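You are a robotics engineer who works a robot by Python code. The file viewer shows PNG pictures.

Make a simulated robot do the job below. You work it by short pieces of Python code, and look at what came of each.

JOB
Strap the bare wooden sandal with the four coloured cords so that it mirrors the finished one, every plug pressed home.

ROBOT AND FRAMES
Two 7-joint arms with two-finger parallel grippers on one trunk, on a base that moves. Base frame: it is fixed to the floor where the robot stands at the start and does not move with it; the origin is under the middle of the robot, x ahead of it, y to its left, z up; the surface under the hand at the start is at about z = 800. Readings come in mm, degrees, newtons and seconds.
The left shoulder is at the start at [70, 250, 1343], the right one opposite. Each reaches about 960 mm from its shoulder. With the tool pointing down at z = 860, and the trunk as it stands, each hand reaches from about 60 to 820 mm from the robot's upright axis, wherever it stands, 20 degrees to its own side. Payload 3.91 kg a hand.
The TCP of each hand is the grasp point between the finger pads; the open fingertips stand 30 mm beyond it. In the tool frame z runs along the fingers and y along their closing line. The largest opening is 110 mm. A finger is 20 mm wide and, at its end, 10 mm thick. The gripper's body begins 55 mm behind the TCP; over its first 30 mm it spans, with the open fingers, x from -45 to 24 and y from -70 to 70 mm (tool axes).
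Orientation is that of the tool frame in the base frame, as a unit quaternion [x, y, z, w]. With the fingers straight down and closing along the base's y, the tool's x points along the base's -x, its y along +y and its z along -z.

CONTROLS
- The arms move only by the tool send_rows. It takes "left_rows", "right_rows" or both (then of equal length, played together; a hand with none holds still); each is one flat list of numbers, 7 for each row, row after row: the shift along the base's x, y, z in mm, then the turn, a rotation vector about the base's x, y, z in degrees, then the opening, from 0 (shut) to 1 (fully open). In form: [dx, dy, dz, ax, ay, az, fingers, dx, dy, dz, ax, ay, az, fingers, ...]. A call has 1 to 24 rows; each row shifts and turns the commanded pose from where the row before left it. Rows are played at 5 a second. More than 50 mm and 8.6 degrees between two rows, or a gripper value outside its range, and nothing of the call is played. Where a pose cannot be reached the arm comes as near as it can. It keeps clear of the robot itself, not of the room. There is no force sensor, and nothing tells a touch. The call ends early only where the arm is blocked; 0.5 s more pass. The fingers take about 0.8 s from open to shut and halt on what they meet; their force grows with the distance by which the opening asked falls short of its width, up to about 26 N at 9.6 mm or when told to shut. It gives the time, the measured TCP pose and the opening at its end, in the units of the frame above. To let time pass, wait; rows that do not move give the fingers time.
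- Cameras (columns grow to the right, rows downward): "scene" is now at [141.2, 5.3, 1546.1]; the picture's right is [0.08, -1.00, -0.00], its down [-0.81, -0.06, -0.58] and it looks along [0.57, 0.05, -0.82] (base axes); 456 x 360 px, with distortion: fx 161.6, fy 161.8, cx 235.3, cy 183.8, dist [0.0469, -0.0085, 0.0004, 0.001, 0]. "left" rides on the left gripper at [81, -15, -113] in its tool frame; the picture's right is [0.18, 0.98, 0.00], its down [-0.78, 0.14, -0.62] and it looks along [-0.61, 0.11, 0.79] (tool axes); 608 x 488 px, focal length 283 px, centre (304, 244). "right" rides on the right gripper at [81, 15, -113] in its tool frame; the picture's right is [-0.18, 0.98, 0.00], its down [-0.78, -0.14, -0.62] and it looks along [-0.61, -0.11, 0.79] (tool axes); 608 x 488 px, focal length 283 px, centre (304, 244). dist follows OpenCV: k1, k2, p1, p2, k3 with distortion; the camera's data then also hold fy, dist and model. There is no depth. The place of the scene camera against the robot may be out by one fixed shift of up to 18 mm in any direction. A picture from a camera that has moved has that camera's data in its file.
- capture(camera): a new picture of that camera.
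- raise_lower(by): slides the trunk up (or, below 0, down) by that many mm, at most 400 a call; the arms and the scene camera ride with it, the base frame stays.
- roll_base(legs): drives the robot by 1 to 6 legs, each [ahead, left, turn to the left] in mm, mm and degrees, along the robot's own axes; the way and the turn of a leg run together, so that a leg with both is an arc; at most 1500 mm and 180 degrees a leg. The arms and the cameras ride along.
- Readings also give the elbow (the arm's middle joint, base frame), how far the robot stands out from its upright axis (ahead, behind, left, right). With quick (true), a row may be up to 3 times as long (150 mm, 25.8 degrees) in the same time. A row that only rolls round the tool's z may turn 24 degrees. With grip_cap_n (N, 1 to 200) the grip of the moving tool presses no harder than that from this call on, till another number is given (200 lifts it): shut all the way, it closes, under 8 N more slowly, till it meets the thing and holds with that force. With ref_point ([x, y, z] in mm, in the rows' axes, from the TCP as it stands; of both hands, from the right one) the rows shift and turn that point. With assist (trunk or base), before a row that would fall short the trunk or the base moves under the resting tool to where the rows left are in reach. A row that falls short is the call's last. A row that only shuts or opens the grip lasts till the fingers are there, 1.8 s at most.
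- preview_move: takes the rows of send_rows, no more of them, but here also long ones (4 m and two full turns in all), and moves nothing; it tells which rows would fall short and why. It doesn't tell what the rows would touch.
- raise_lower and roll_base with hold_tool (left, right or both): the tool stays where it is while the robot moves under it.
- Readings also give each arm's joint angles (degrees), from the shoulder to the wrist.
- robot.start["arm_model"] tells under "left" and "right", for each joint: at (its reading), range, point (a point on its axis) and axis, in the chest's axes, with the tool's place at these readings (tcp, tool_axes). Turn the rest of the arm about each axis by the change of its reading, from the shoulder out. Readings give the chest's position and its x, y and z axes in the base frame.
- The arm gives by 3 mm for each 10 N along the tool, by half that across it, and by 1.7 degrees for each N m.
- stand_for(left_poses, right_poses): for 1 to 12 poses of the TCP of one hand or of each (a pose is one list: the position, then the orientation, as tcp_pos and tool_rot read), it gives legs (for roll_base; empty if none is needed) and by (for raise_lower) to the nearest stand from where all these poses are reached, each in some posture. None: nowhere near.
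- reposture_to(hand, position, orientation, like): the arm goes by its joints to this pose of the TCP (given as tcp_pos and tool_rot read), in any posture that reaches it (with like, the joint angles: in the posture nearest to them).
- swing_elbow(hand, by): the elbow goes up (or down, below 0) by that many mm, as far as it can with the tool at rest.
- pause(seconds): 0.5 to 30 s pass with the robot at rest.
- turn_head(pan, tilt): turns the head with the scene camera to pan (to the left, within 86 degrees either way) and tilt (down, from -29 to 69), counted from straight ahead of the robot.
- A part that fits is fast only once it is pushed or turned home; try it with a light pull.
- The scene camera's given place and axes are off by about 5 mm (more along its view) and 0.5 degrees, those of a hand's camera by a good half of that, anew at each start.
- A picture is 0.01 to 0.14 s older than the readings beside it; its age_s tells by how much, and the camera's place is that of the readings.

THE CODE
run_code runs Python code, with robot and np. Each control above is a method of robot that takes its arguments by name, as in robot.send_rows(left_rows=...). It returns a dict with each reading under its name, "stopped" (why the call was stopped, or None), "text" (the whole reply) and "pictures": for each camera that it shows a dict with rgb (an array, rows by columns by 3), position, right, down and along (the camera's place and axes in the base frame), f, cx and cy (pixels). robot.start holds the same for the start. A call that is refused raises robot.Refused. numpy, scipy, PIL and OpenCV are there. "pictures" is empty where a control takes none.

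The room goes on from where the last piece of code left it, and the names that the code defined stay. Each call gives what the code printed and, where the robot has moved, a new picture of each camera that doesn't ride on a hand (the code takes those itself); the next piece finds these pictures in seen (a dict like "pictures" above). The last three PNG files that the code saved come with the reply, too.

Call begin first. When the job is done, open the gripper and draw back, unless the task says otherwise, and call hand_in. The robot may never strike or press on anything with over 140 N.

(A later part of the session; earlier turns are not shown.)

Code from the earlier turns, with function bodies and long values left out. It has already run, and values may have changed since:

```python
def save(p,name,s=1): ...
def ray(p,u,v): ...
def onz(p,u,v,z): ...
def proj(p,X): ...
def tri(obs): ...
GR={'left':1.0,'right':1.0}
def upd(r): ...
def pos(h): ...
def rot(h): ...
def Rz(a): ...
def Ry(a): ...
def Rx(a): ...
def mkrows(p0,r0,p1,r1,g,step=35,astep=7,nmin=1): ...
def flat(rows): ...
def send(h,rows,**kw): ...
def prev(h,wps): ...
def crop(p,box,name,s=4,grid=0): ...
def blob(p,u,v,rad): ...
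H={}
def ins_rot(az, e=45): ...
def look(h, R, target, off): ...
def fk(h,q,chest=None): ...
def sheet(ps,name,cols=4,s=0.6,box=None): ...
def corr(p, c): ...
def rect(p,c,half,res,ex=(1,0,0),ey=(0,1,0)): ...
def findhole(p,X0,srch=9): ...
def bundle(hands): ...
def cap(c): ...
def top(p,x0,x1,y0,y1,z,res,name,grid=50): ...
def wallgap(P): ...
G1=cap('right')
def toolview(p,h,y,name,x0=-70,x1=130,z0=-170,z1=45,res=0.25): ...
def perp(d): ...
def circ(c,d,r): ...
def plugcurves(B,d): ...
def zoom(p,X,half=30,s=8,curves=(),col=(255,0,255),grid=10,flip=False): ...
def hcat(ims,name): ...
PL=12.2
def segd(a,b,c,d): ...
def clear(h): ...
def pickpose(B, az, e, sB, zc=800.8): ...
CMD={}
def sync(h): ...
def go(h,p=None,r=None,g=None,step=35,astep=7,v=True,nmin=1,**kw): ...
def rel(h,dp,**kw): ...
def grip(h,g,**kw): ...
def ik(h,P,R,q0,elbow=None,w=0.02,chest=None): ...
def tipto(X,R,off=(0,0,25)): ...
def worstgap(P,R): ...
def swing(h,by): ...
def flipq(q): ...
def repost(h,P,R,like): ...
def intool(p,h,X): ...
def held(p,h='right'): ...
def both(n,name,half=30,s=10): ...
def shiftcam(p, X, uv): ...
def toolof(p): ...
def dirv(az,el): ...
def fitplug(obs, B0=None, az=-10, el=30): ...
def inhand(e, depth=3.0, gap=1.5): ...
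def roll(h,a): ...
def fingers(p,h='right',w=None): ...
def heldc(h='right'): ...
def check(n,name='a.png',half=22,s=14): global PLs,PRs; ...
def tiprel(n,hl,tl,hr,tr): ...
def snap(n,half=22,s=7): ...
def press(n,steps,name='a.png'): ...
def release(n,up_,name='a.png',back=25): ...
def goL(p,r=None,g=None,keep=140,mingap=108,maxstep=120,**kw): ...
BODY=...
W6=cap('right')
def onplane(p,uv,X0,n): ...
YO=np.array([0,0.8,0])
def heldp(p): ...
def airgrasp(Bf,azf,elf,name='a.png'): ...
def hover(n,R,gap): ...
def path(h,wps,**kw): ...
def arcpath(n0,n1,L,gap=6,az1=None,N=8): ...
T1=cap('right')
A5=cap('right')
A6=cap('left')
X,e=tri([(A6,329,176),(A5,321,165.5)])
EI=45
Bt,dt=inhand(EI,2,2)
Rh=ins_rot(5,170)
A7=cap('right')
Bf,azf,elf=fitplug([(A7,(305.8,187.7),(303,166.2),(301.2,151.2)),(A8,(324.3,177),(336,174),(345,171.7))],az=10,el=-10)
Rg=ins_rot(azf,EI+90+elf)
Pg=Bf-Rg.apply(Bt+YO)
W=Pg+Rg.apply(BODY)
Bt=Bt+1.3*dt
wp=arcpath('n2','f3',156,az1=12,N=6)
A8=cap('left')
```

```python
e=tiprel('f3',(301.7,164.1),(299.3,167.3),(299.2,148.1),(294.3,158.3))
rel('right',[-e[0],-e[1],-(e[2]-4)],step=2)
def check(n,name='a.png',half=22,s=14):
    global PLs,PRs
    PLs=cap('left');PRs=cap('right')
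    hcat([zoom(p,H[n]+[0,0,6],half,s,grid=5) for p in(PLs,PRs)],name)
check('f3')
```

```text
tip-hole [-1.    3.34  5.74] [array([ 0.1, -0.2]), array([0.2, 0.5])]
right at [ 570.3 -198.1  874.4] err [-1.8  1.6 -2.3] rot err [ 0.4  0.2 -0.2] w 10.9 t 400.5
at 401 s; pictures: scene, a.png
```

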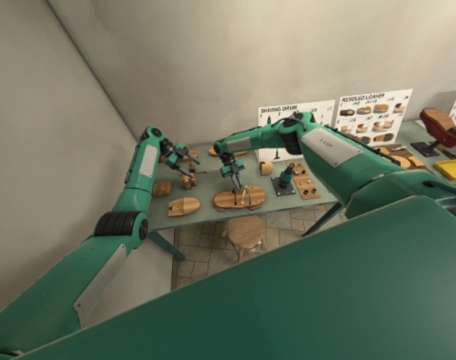

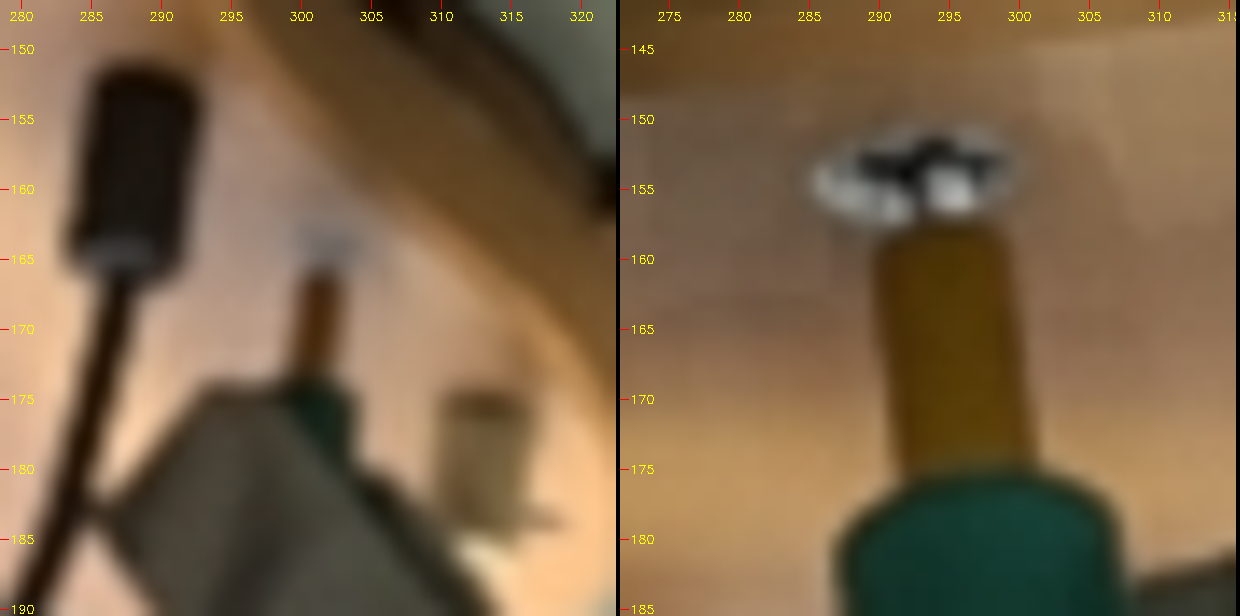

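```python
e=tiprel('f3',(301.7,164.1),(301.4,166.2),(292.4,153.9),(294.3,158.3))
rel('right',[-e[0],-e[1],-(e[2]-2)],step=2)
press('f3',[0,-5,-4,-4])
```

```text
tip-hole [-0.42 -0.83  2.56] [array([ 0., -0.]), array([0. , 0.1])]
right at [ 570.8 -198.2  874.2] err [-1.7  0.6 -1.9] rot err [ 0.4  0.2 -0.2] w 10.9 t 401.1
dz 0 B-hole [-2.4 -0.3 13.4] give [-3.6  1.2 -2.6] [-1.7  0.7 -2. ] w 10.9
dz -5 B-hole [-1.5  0.8  8.1] give [-2.5  2.3 -2.8] [-0.3  1.3 -2.8] w 10.9
dz -4 B-hole [-0.9 -0.4  5.3] give [-2.   1.1 -1.7] [-0.6  1.  -1.8] w 10.9
dz -4 B-hole [-1.   1.4  3.6] give [-1.9  3.1  0.6] [-1.2  0.7  2.1] w 10.9
at 404 s; pictures: scene, a.png
```

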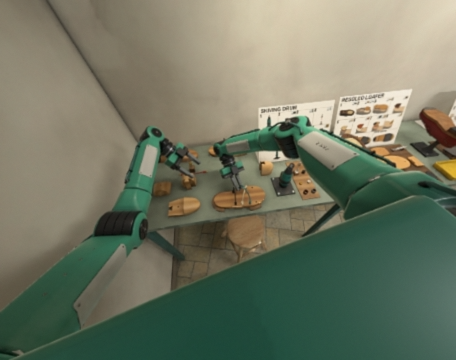

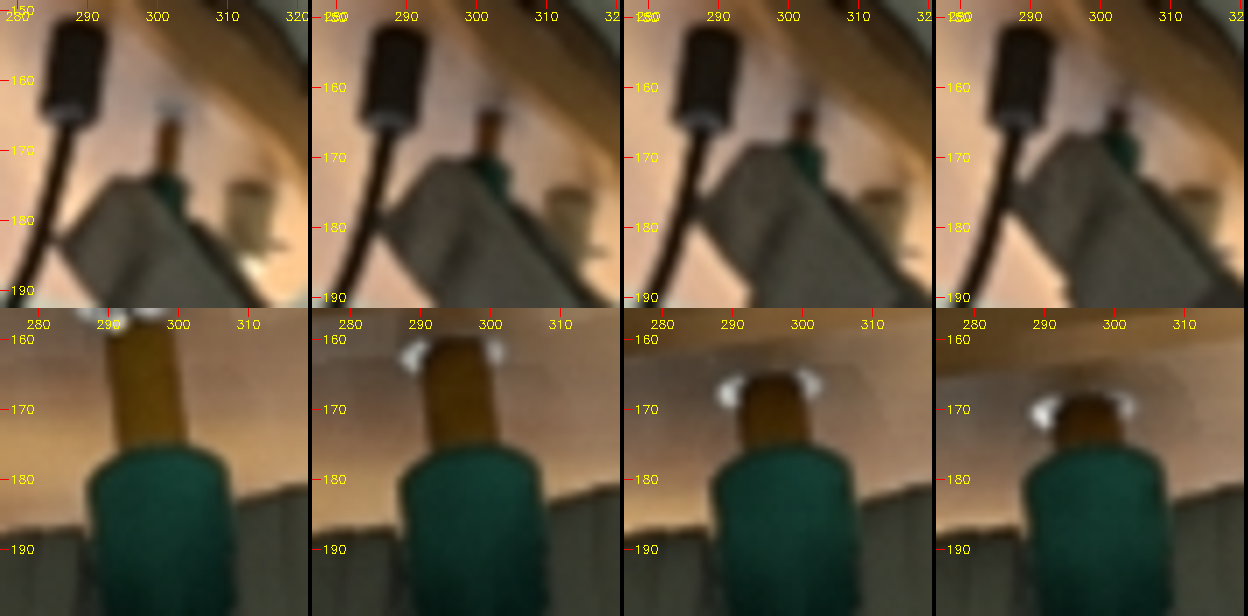

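```python
press('f3',[-3,-2,-2,-2])
```

```text
dz -3 B-hole [-0.4  0.4  0.7] give [-1.3  2.1  0.6] [-0.1  1.1  0.7] w 10.9
dz -2 B-hole [-0.8  0.4 -1.9] give [-1.8  2.1  0.1] [-0.3  0.6  2.1] w 10.9
dz -2 B-hole [-0.8 -1.2 -1.1] give [-1.7  0.6  2.8] [-0.2  0.7  4. ] w 10.9
dz -2 B-hole [-0.2  0.7 -1.7] give [-1.   2.5  4.1] [-0.1  0.7  5.9] w 10.9
at 406 s; pictures: scene, a.png
```

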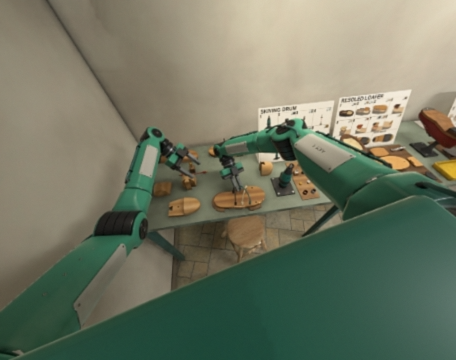

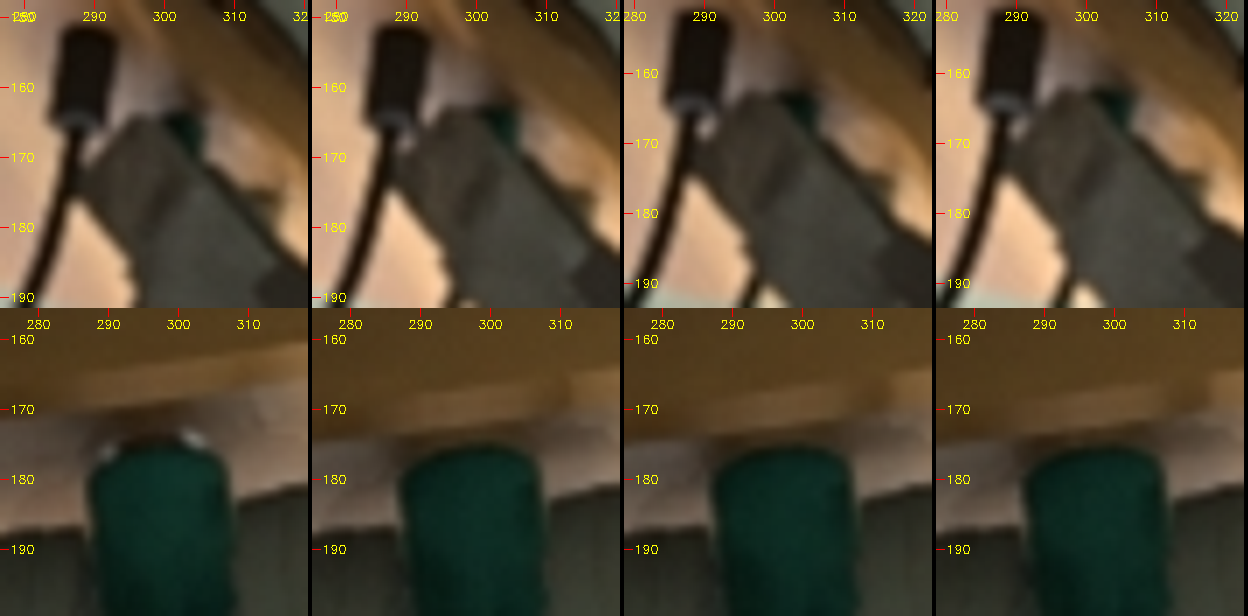

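```python
pr,pl=release('f3',7.5)
goL([650,30,1020],ins_rot(100,62),g=0.5)
goL([610,130,1030],ins_rot(140,62))
path('right',[([630,-185,930],CMD['right'][1]),([680,-180,980],ins_rot(-40,75)),([730,-110,960],ins_rot(-100,75))])
tipr=onz(T1,112,146,805.6);Tr=onz(T1,99,164,805.6);print(tipr,Tr)
print('dovetail top',tri([(G1,224,181),(W6,299,215)]))
R=ins_rot(-100,75)
P=np.array([760,-68,801.2])-R.apply([10,0,30])
path('right',[(P+[0,0,35],R)])
go('right',g=0.24)
T5=cap('right');save(T5,'b.png',1.5);hcat([zoom(T5,[760,-68,805.6],35,12,grid=5)],'c.png')
```

```text
right at [ 572.1 -198.2  860.2] err [-0.4  0.6 -1.4] rot err [ 0.1  0.3 -0.1] w 10.9 t 406.6
right at [ 588.6 -193.9  878. ] err [-1.2  1.3 -1.3] rot err [ 0.1  0.3 -0. ] w 20.8 t 408.6
left at [ 649.8   33.1 1018.3] err [-0.2  3.1 -1.7] rot err [-0.3  0.   0.3] w 54.3 t 412.2
  L elbow [315.6, 227.6, 1027.5] gap 185 [34.8, -2.3, -16.5, 85.2, 33.6, -103.0, -51.5] [787.0, 290.0, 311.0, 401.0]
left at [ 608.9  132.1 1029. ] err [-1.1  2.1 -1. ] rot err [-0.3  0.2  0.3] w 54.3 t 415.3
  L elbow [239.8, 241.3, 984.6] gap 185 [22.6, -0.8, -8.3, 106.7, 17.3, -103.9, -23.2] [787.0, 290.0, 310.0, 401.0]
right at [ 729.5 -110.   958.8] err [-0.5  0.  -1.2] rot err [-0.2  0.1 -0.1] w 20.8 t 421.1
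   {'elbow': array([ 456., -353., 1320.]), 'wrist': array([ 716., -156., 1145.]), 'drill_fore': 323, 'drill_hand': 378, 'wall': 732, 'q': [88.1, 17.6, -121.7, 61.6, 117.1, -50.0, -46.3]}
[752.7 -83.2 805.6] [757.8 -51.2 805.6]
dovetail top (array([706.1,  15.1, 884.5]), [array([-0.1,  1.9]), array([ 0.2, -1.5])])
right at [760.3 -65.3 867.4] err [-0.   0.8 -0.4] rot err [0.  0.2 0.1] w 20.8 t 422.5
   {'elbow': array([ 452., -256., 1226.]), 'wrist': array([ 747., -112., 1054.]), 'drill_fore': 301, 'drill_hand': 409, 'wall': 637, 'q': [74.2, 3.6, -117.1, 33.1, 119.7, -52.8, -58.5]}
right at [760.2 -65.  867.5] err [-0.1  1.1 -0.3] rot err [-0.1  0.2  0.1] w 26.7 t 423.1
at 423 s; pictures: scene, a.png, b.png, c.png
```

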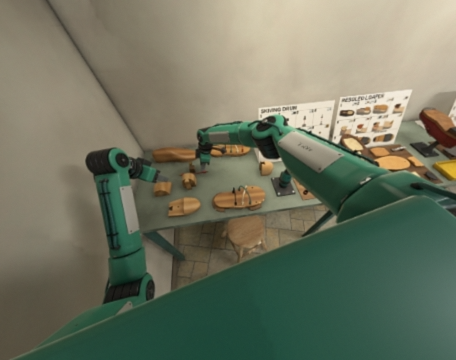

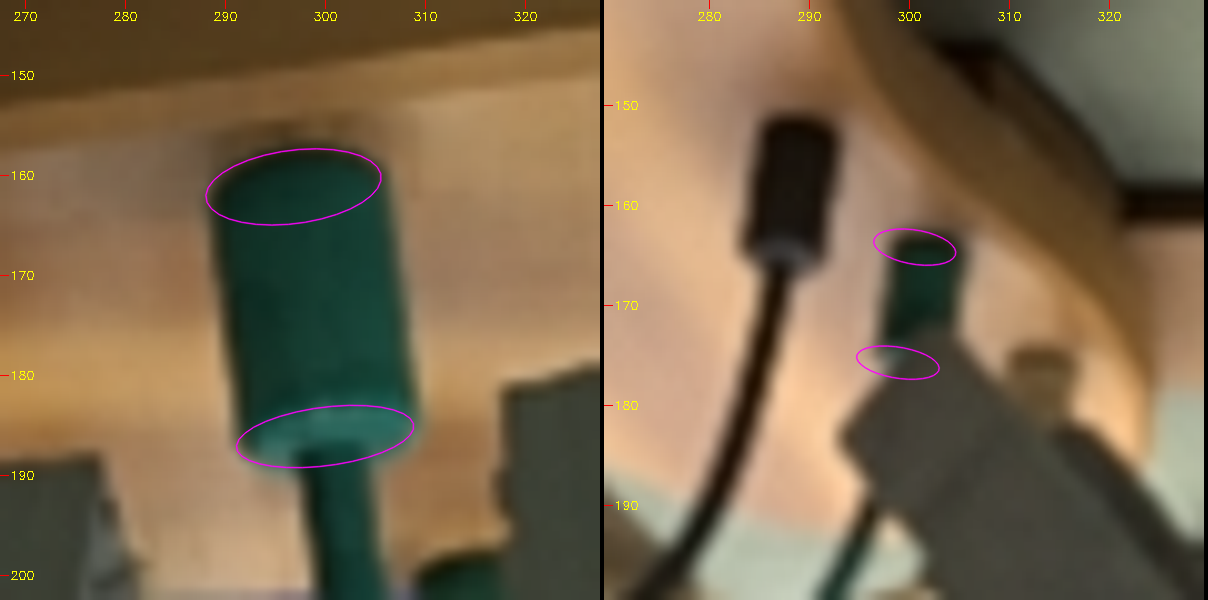

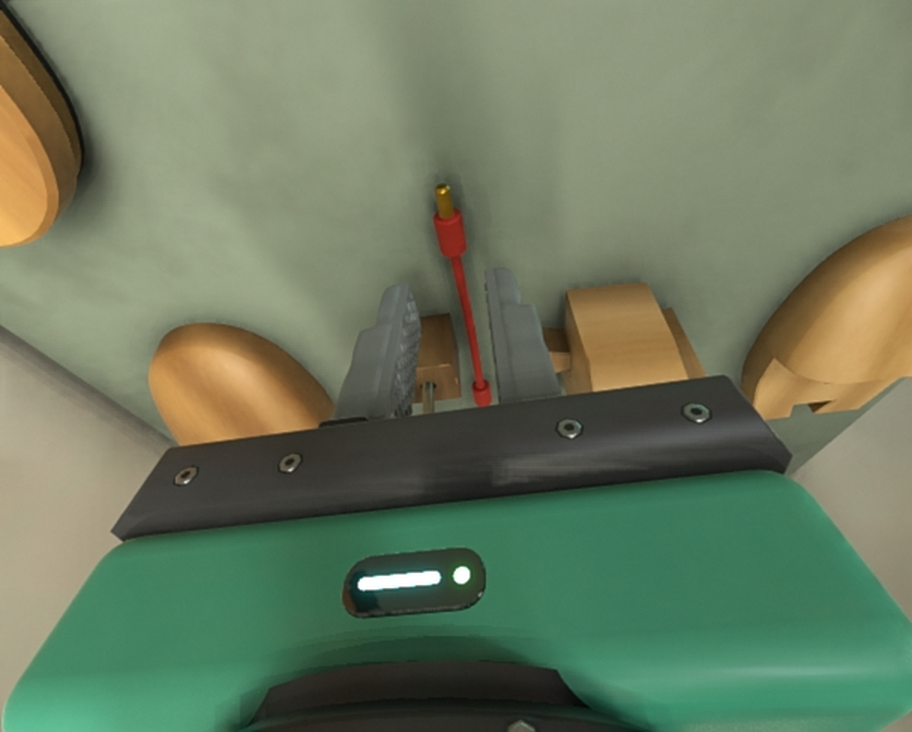

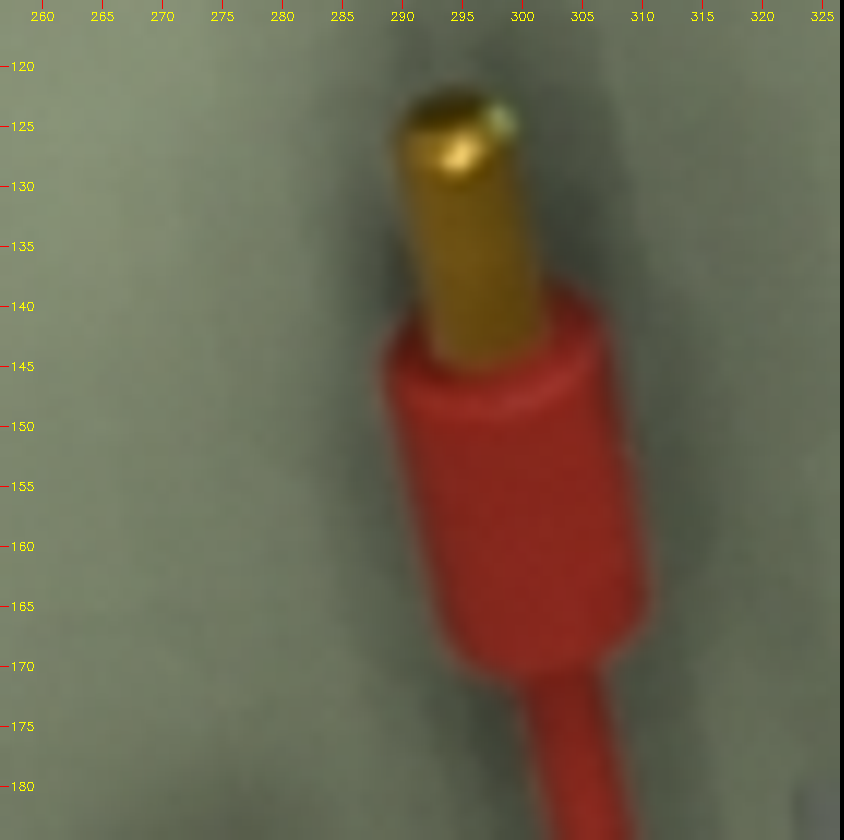

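```python
Bk=onz(T5,297.5,143,805.6);Tk=onz(T5,301.8,165,805.6);bias=toolof(T5)[0]+toolof(T5)[1].apply(YO)-CMD['right'][0];print(Bk,Tk,bias)
P=np.array([*(Bk[:2]+0.12*(Tk-Bk)[:2]),801.6])-R.apply([10,0,30])-[bias[0],bias[1],0]
path('right',[(P+[0,0,5],R)],step=10);go('right',P,R,step=3)
grip('right',0)
rel('right',[-4,-25,30],step=10)
T6=cap('right')
Pl=P+[-98,-160,0]
path('right',[(P+[-20,-110,70],R),(P+[-35,-170,70],R),(Pl+[0,10,70],R),(Pl+[0,0,6],R)],step=18)
go('right',Pl+[0,0,0.5],R,step=3)
grip('right',0.24)
rel('right',[0,0,50],step=15)
T7=cap('right');sheet([T6,T7],'a.png',2,1.2)
```

```text
[755.  -71.  805.6] [758.  -54.8 805.6] [-1.8  2.  -0.5]
right at [759.8 -66.8 838.7] err [2.3 2.4 0.5] rot err [-0.1  0.2  0.1] w 26.7 t 424.7
   {'elbow': array([ 443., -238., 1199.]), 'wrist': array([ 746., -116., 1025.]), 'drill_fore': 293, 'drill_hand': 401, 'wall': 621, 'q': [70.1, 1.1, -115.1, 25.8, 119.4, -53.3, -62.8]}
right at [758.2 -68.9 832.2] err [ 0.7  0.3 -1. ] rot err [-0.1  0.2  0.1] w 26.7 t 425.5
right at [758.6 -68.9 832. ] err [ 1.1  0.3 -1.2] rot err [-0.1  0.2  0.1] w 10.7 t 426.1
right at [753.2 -92.3 861.8] err [-0.3  1.9 -1.4] rot err [-0.1  0.2  0.1] w 10.7 t 427.9
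right at [ 658.1 -227.6  838.9] err [-1.4  1.6 -0.3] rot err [-0.1 -0.1  0.1] w 10.7 t 434.2
   {'elbow': array([ 412., -440., 1261.]), 'wrist': array([ 646., -274., 1027.]), 'drill_fore': 178, 'drill_hand': 218, 'wall': 825, 'q': [78.2, 30.9, -122.4, 68.8, 109.1, -39.9, -51.4]}
right at [ 658.5 -228.2  833.7] err [-1.  1.  0.] rot err [-0.1  0.1  0.1] w 10.7 t 435.0
right at [ 658.6 -228.6  833.2] err [-0.9  0.6 -0.5] rot err [0.  0.2 0.1] w 27.1 t 435.6
right at [ 659.2 -227.5  882.7] err [-0.3  1.7 -1. ] rot err [-0.1  0.1  0.1] w 27.1 t 436.9
at 437 s; pictures: scene, a.png
```

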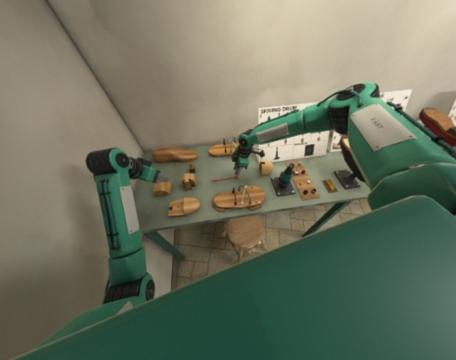

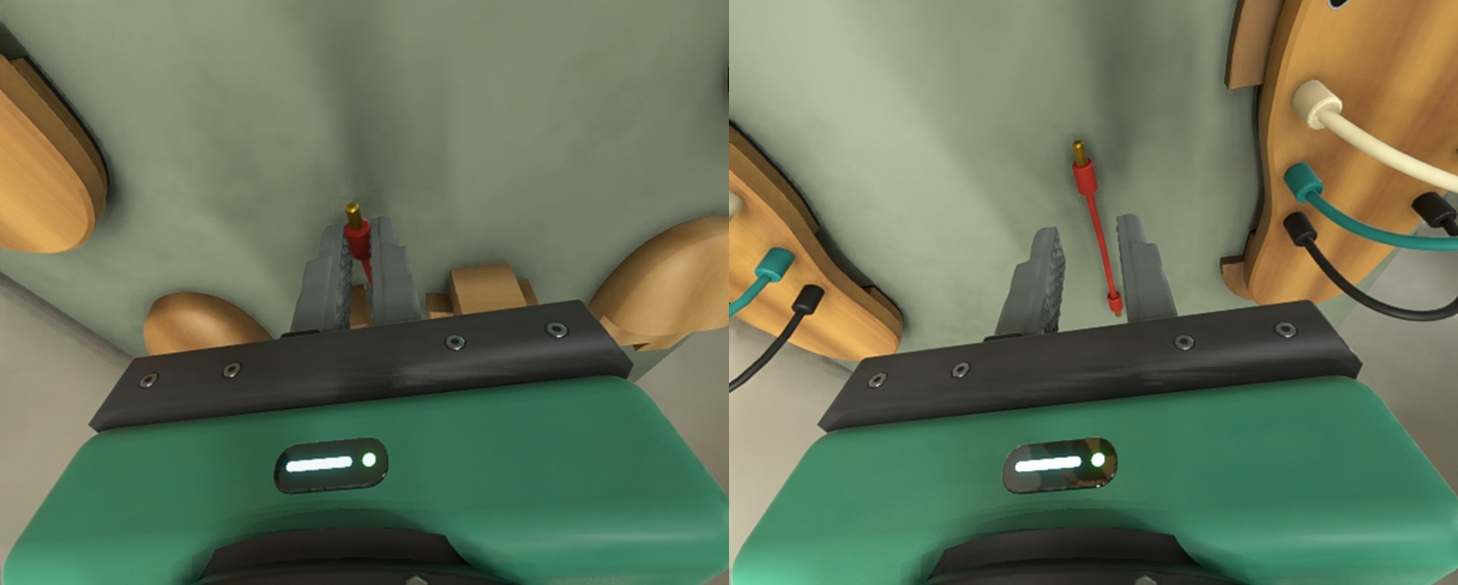

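```python
tipr=onz(T7,(1078-729.6)/1.2,143/1.2,805.6);Tr=onz(T7,(1088-729.6)/1.2,191/1.2,805.6);dd=(tipr-Tr)/np.linalg.norm(tipr-Tr);azt=np.degrees(np.arctan2(dd[1],dd[0]));print(tipr,Tr,azt)
Bk=tipr-PL*dd
P,R=pickpose(Bk,azt,50,14.2)
path('right',[([660,-220,900],ins_rot(azt,105)),(P+[0,0,60],R),(P+[0,0,25],R)],step=25)
T8=cap('right');save(T8,'b.png',1.5)
hcat([zoom(T8,Bk,35,12,plugcurves(Bk,dd),grid=5)],'a.png')
```

```text
[ 655.7 -240.3  805.6] [ 661.2 -210.7  805.6] -100.4046438491319
right at [ 663.6 -198.   851.1] err [ 0.1  0.  -1.6] rot err [-0.1 -0.   0. ] w 27.1 t 441.3
   {'elbow': array([ 441., -229., 1195.]), 'wrist': array([685., -55., 976.]), 'drill_fore': 302, 'drill_hand': 281, 'wall': 612, 'q': [69.9, -0.6, -125.4, 37.6, 75.8, -94.5, -31.1]}
at 441 s; pictures: scene, b.png, a.png
```

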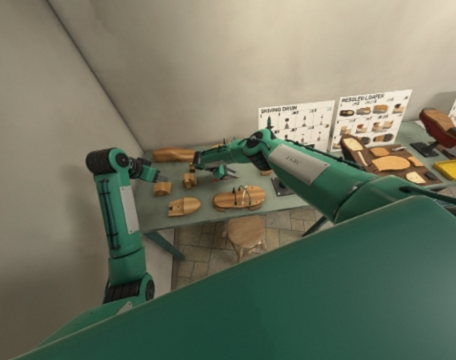

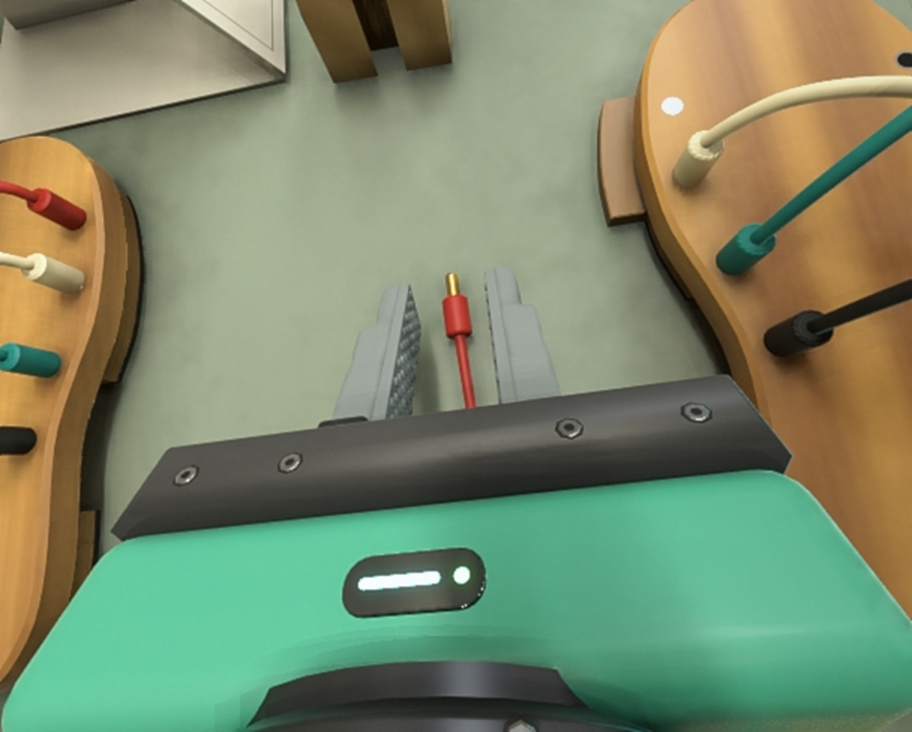

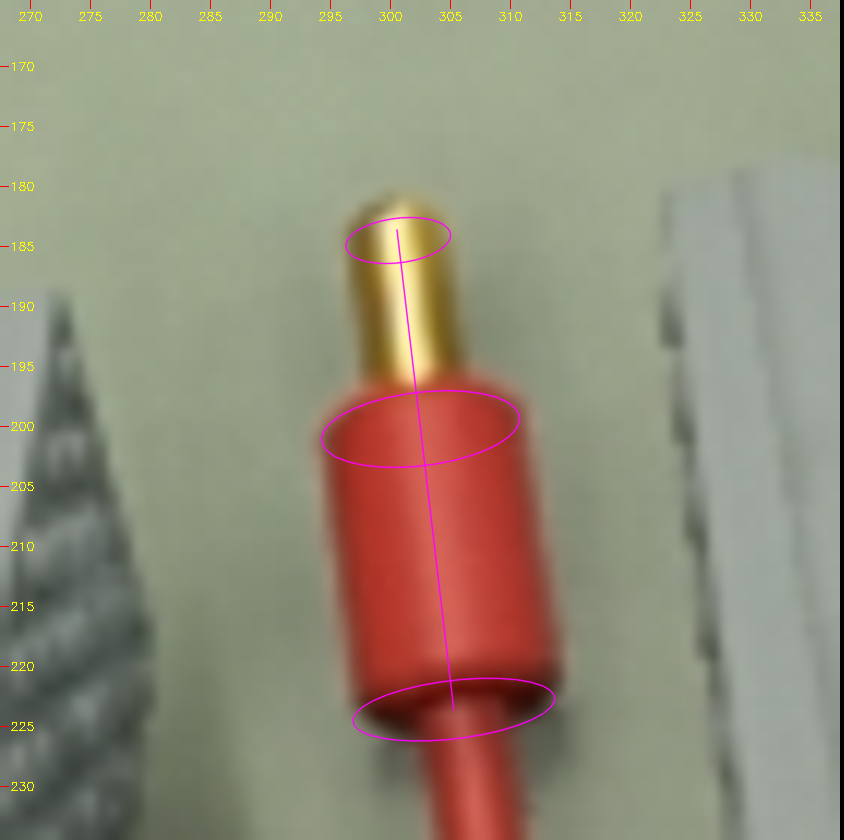

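```python
P=CMD['right'][0]+[0,0,-24.5]+2.4*dirv(azt,0)
path('right',[(P+[0,0,5],R)],step=8);go('right',P,R,step=3)
grip('right',0)
T3=cap('right')
rel('right',[0,0,30],step=10)
T4=cap('right')
hcat([zoom(p,(298,195),35,8,grid=5) for p in(T3,T4)],'a.png')
```

```text
right at [ 663.7 -199.4  832.1] err [ 0.6  1.  -1.1] rot err [-0.1  0.1 -0. ] w 27.1 t 442.3
   {'elbow': array([ 433., -215., 1177.]), 'wrist': array([685., -55., 958.]), 'drill_fore': 302, 'drill_hand': 281, 'wall': 599, 'q': [67.0, -2.6, -125.4, 31.8, 74.9, -92.9, -33.3]}
right at [ 661.9 -199.1  827.5] err [-1.2  1.3 -0.7] rot err [-0.1  0.1  0.2] w 27.1 t 443.2
right at [ 661.6 -198.8  827.2] err [-1.5  1.6 -1. ] rot err [-0.4 -0.   0.2] w 10.6 t 444.3
right at [ 662.9 -199.5  857.1] err [-0.2  0.9 -1.1] rot err [-0.1  0.1 -0. ] w 10.6 t 445.7
at 446 s; pictures: scene, a.png
```

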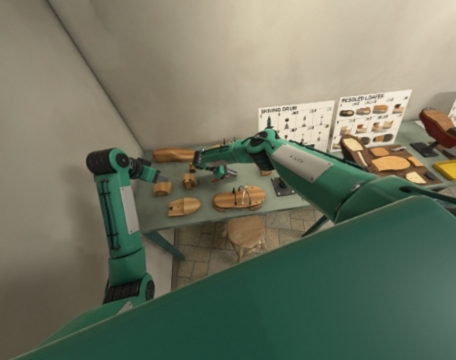

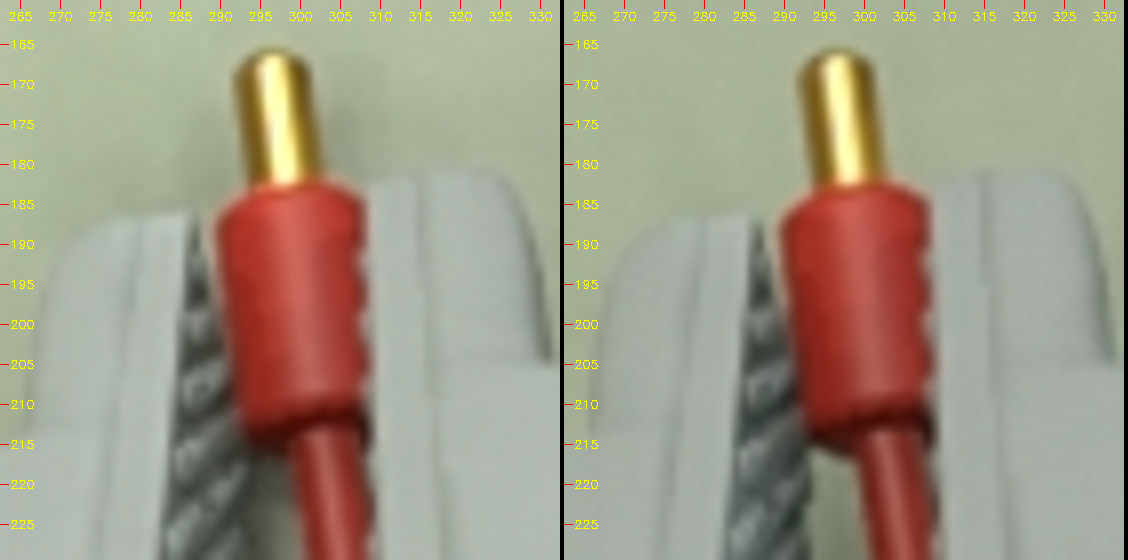

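```python
EI=50;dt=np.array([np.cos(np.radians(EI)),0,np.sin(np.radians(EI))]);Bt=np.array([4.2,0,37.3])
R=ins_rot(173,EI)
def hover(n,R,gap): return H[n]+[0,0,gap+PL]-R.apply(Bt)
path('right',[([650,-220,1000],CMD['right'][1]),([600,-250,1050],ins_rot(-110,100)),([510,-250,1040],ins_rot(-160,75)),(hover('n1',R,110),R)],step=25)
goL([640,10,1000],ins_rot(100,65),g=0.7)
goL([635,-70,920],ins_rot(40,52))
path('right',[(hover('n1',R,40),R),(hover('n1',R,7),R)],step=12)
check('n1');save(PLs,'b.png',1.5)
```

```text
right at [ 443.2 -252.9  980.2] err [ 0.4 -0.8 -1.9] rot err [-0.1 -0.1  0.1] w 10.6 t 454.1
   {'elbow': array([ 254., -587., 1231.]), 'wrist': array([ 316., -236., 1130.]), 'drill_fore': 300, 'drill_hand': 203, 'wall': 998, 'q': [60.1, 60.1, -102.0, 136.0, 10.3, -79.1, 98.4]}
left at [ 641.3   12.2 1000.2] err [1.3 2.2 0.2] rot err [-0.3  0.2  0.2] w 76.5 t 458.1
  L elbow [311.3, 218.6, 1023.4] gap 195 [34.0, -3.7, -19.4, 84.0, 30.4, -102.2, -50.2] [696.0, 290.0, 311.0, 660.0]
left at [635.8 -68.  920.6] err [0.8 2.  0.6] rot err [ 0.1  0.4 -0.1] w 76.5 t 462.1
  L elbow [385.9, 164.6, 1116.3] gap 235 [51.8, -11.2, -28.6, 35.0, 50.8, -101.8, -112.1] [789.0, 290.0, 318.0, 660.0]
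right at [ 442.7 -251.9  877.8] err [-0.1  0.2 -1.3] rot err [-0.1 -0.1  0.1] w 10.6 t 464.7
   {'elbow': array([ 260., -566., 1185.]), 'wrist': array([ 317., -237., 1026.]), 'drill_fore': 256, 'drill_hand': 203, 'wall': 976, 'q': [51.7, 54.6, -106.2, 123.2, -0.9, -72.1, 104.8]}
at 465 s; pictures: scene, a.png, b.png
```

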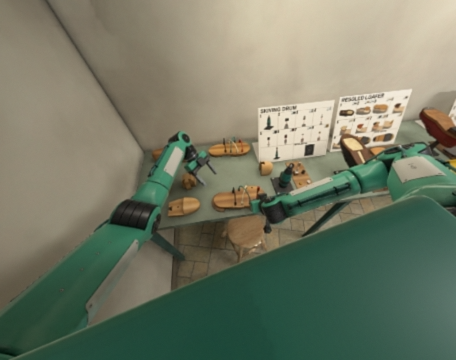

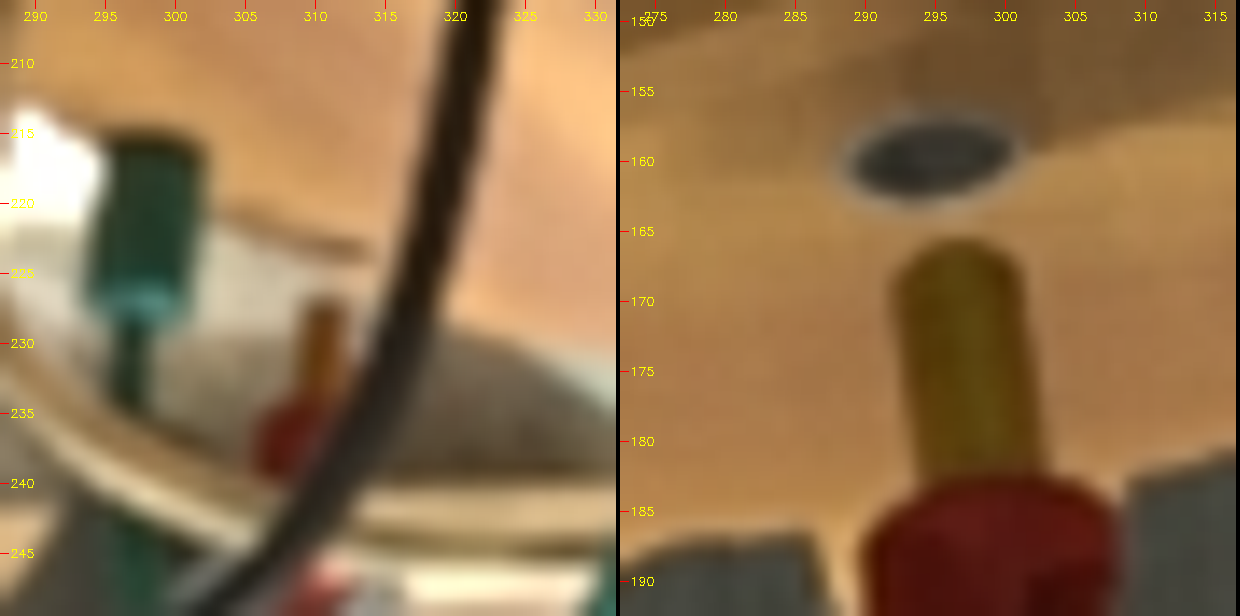

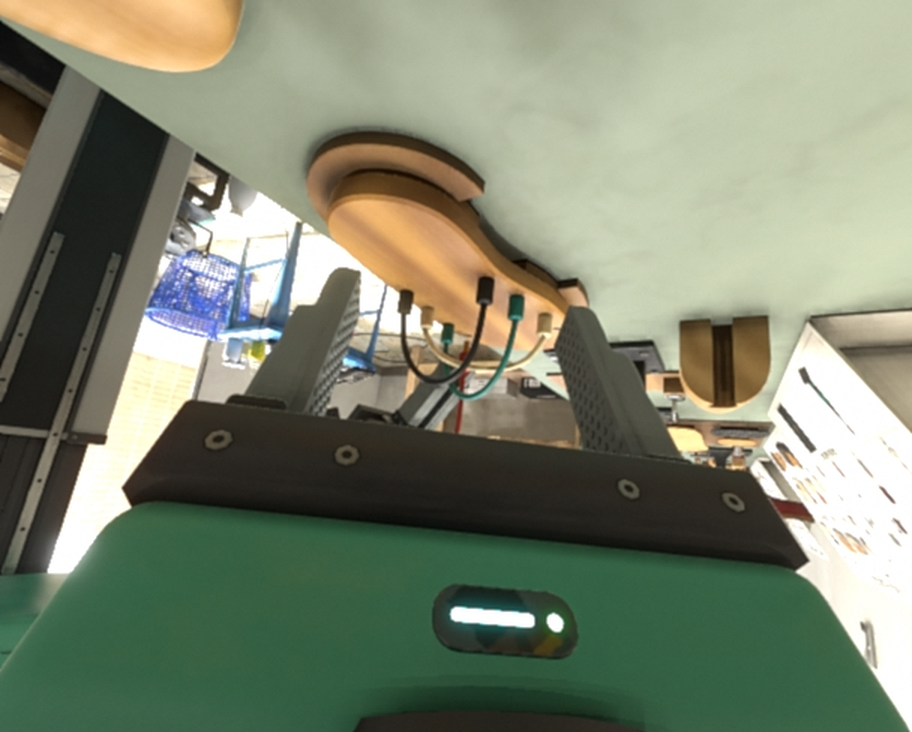

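```python
e=tiprel('n1',(311.2,223.2),(310.7,227.3),(294.8,159.8),(296.4,167.6))
rel('right',[-e[0],-e[1],-(e[2]-2)],step=2)
press('n1',[0,-5,-4,-4])
```

```text
tip-hole [-0.23  0.22  5.84] [array([-0.2, -0.3]), array([-0.3,  0.8])]
right at [ 442.5 -252.   874.8] err [-0.5  0.3 -0.5] rot err [-0.1 -0.1  0.1] w 10.6 t 465.5
dz 0 B-hole [ 0.1  0.3 14.4] give [-0.2  0.6 -1. ] [-0.7  0.3 -0.5] w 10.6
dz -5 B-hole [ 0.5 -0.   9.7] give [ 0.2  0.2 -0.7] [-0.3  0.6 -0.2] w 10.6
dz -4 B-hole [-0.2  0.3  7. ] give [-0.5  0.6  0.6] [0.5 0.4 1.1] w 10.6
dz -4 B-hole [0.7 0.8 4. ] give [0.3 1.1 1.5] [0.1 0.7 2. ] w 10.6
at 468 s; pictures: scene, a.png
```

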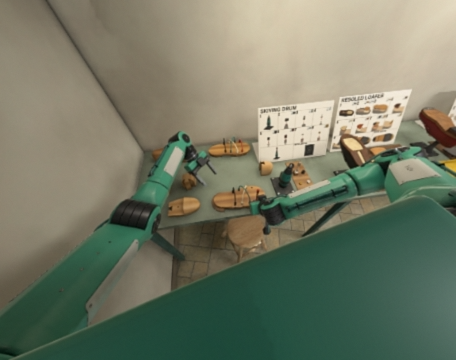

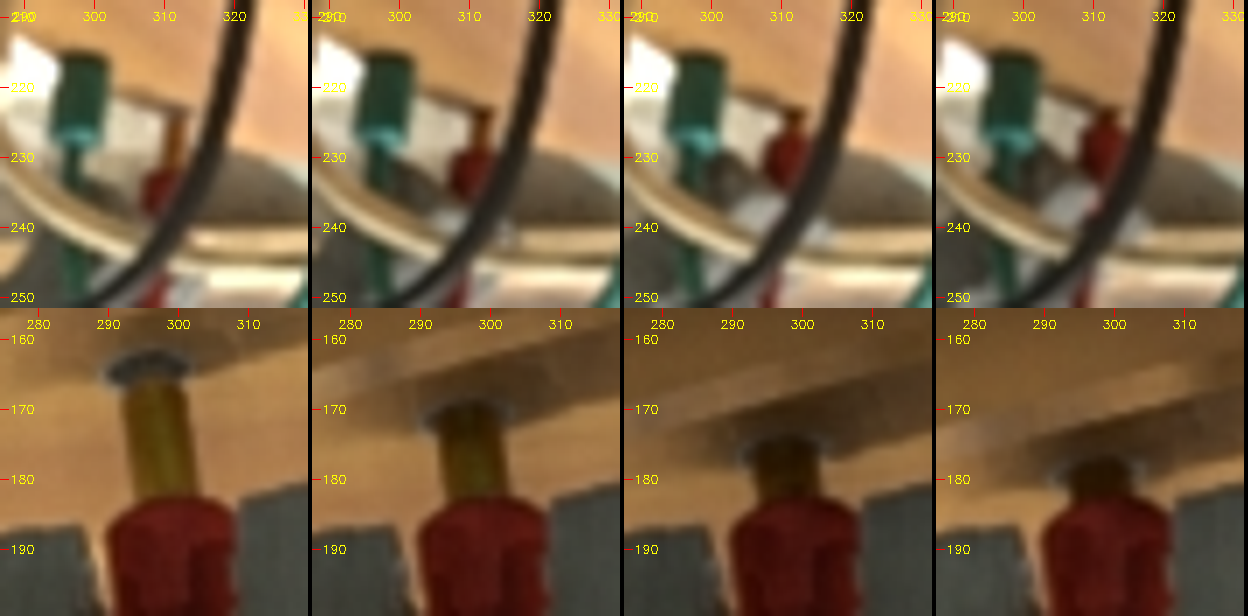

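```python
press('n1',[-3,-2,-2,-1])
```

```text
dz -3 B-hole [1.4 0.2 1.6] give [1.  0.5 2.1] [0.2 0.4 2. ] w 10.6
dz -2 B-hole [-1.2  1.  -0.4] give [-1.7  1.3  2.2] [-0.7  0.3  2.8] w 10.6
dz -2 B-hole [-0.4 -0.2 -0.1] give [-0.9  0.1  4.3] [-0.7  0.4  4.7] w 10.6
dz -1 B-hole [0.2 1.  0. ] give [-0.4  1.3  5.4] [-0.7  0.3  5.5] w 10.6
at 471 s; pictures: scene, a.png
```

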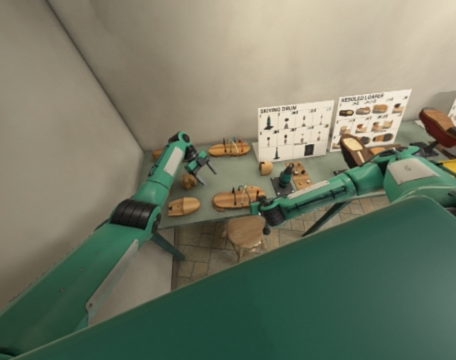

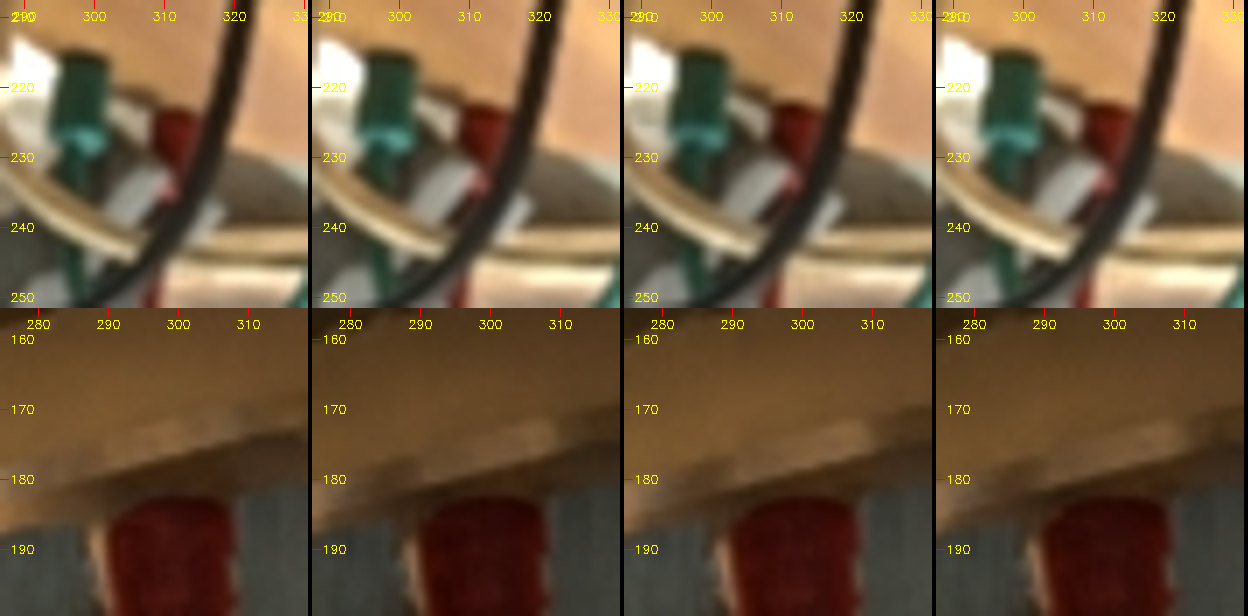

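```python
pr,pl=release('n1',6)
path('right',[([390,-246,930],ins_rot(172,42))])
go('right',[385,-243,975],ins_rot(171,28),g=0.8)
goL([650,-85,975],ins_rot(42,40),g=0.9)
A5=cap('right');A6=cap('left');save(A6,'c.png',1.5)
X=H['n1']+[4,0,140]
hcat([zoom(A5,X,30,10,grid=5),zoom(A6,X,25,12,grid=5)],'b.png')
```

```text
right at [ 442.8 -252.1  860.1] err [-0.2  0.2 -0.2] rot err [-0.1 -0.1 -0.1] w 10.6 t 471.2
right at [ 427.4 -249.9  879.2] err [ 0.3  0.5 -0.2] rot err [-0.  0.  0.] w 20.9 t 472.9
right at [ 390.2 -244.6  929. ] err [ 0.2  1.4 -1. ] rot err [ 0.2  0.1 -0.2] w 20.9 t 473.8
   {'elbow': array([ 241., -573., 1180.]), 'wrist': array([ 247., -224., 1059.]), 'drill_fore': 308, 'drill_hand': 233, 'wall': 986, 'q': [47.8, 56.5, -108.1, 134.3, -13.9, -85.4, 108.4]}
right at [ 383.9 -242.5  974.2] err [-1.1  0.5 -0.8] rot err [0.2 0.1 0.2] w 88.2 t 474.8
left at [649.9 -82.8 973.5] err [-0.1  2.2 -1.5] rot err [-0.1  0.2 -0.2] w 98.4 t 476.3
  L elbow [414.9, 146.1, 1166.4] gap 248 [60.3, -14.2, -21.8, 21.4, 57.3, -104.8, -114.0] [819.0, 290.0, 320.0, 648.0]
at 476 s; pictures: scene, a.png, c.png, b.png
```

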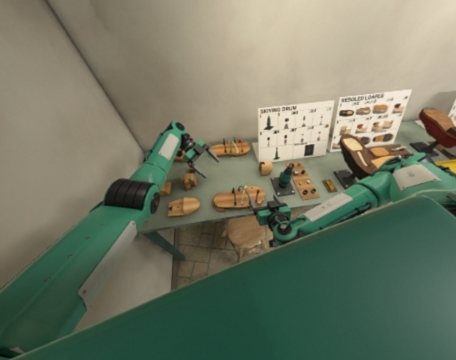

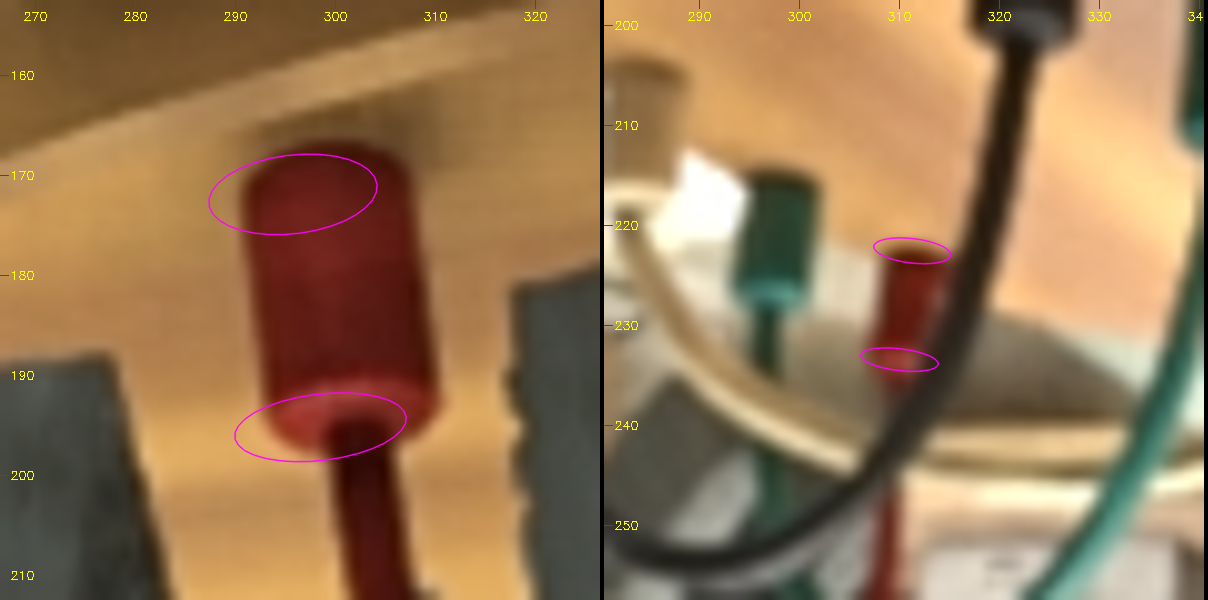

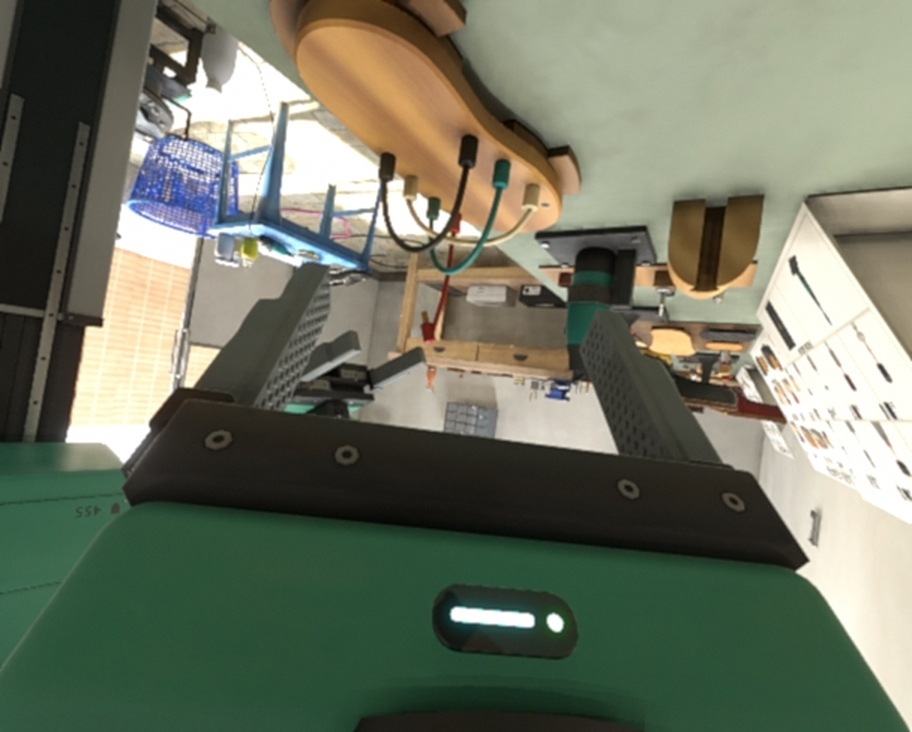

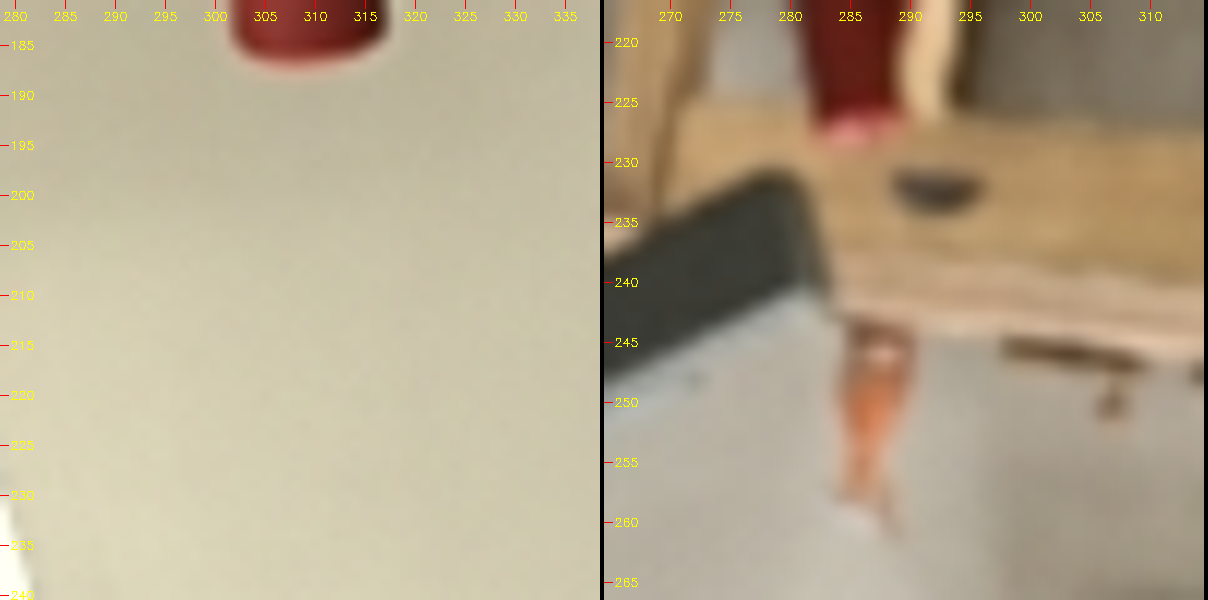

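```python
A5=cap('right');A6=cap('left')
hcat([zoom(A5,(307,160),45,7,grid=10),zoom(A6,(290,210),30,10,grid=5)],'a.png');save(A5,'b.png',1.5)
```

```text
at 476 s; pictures: a.png, b.png
```

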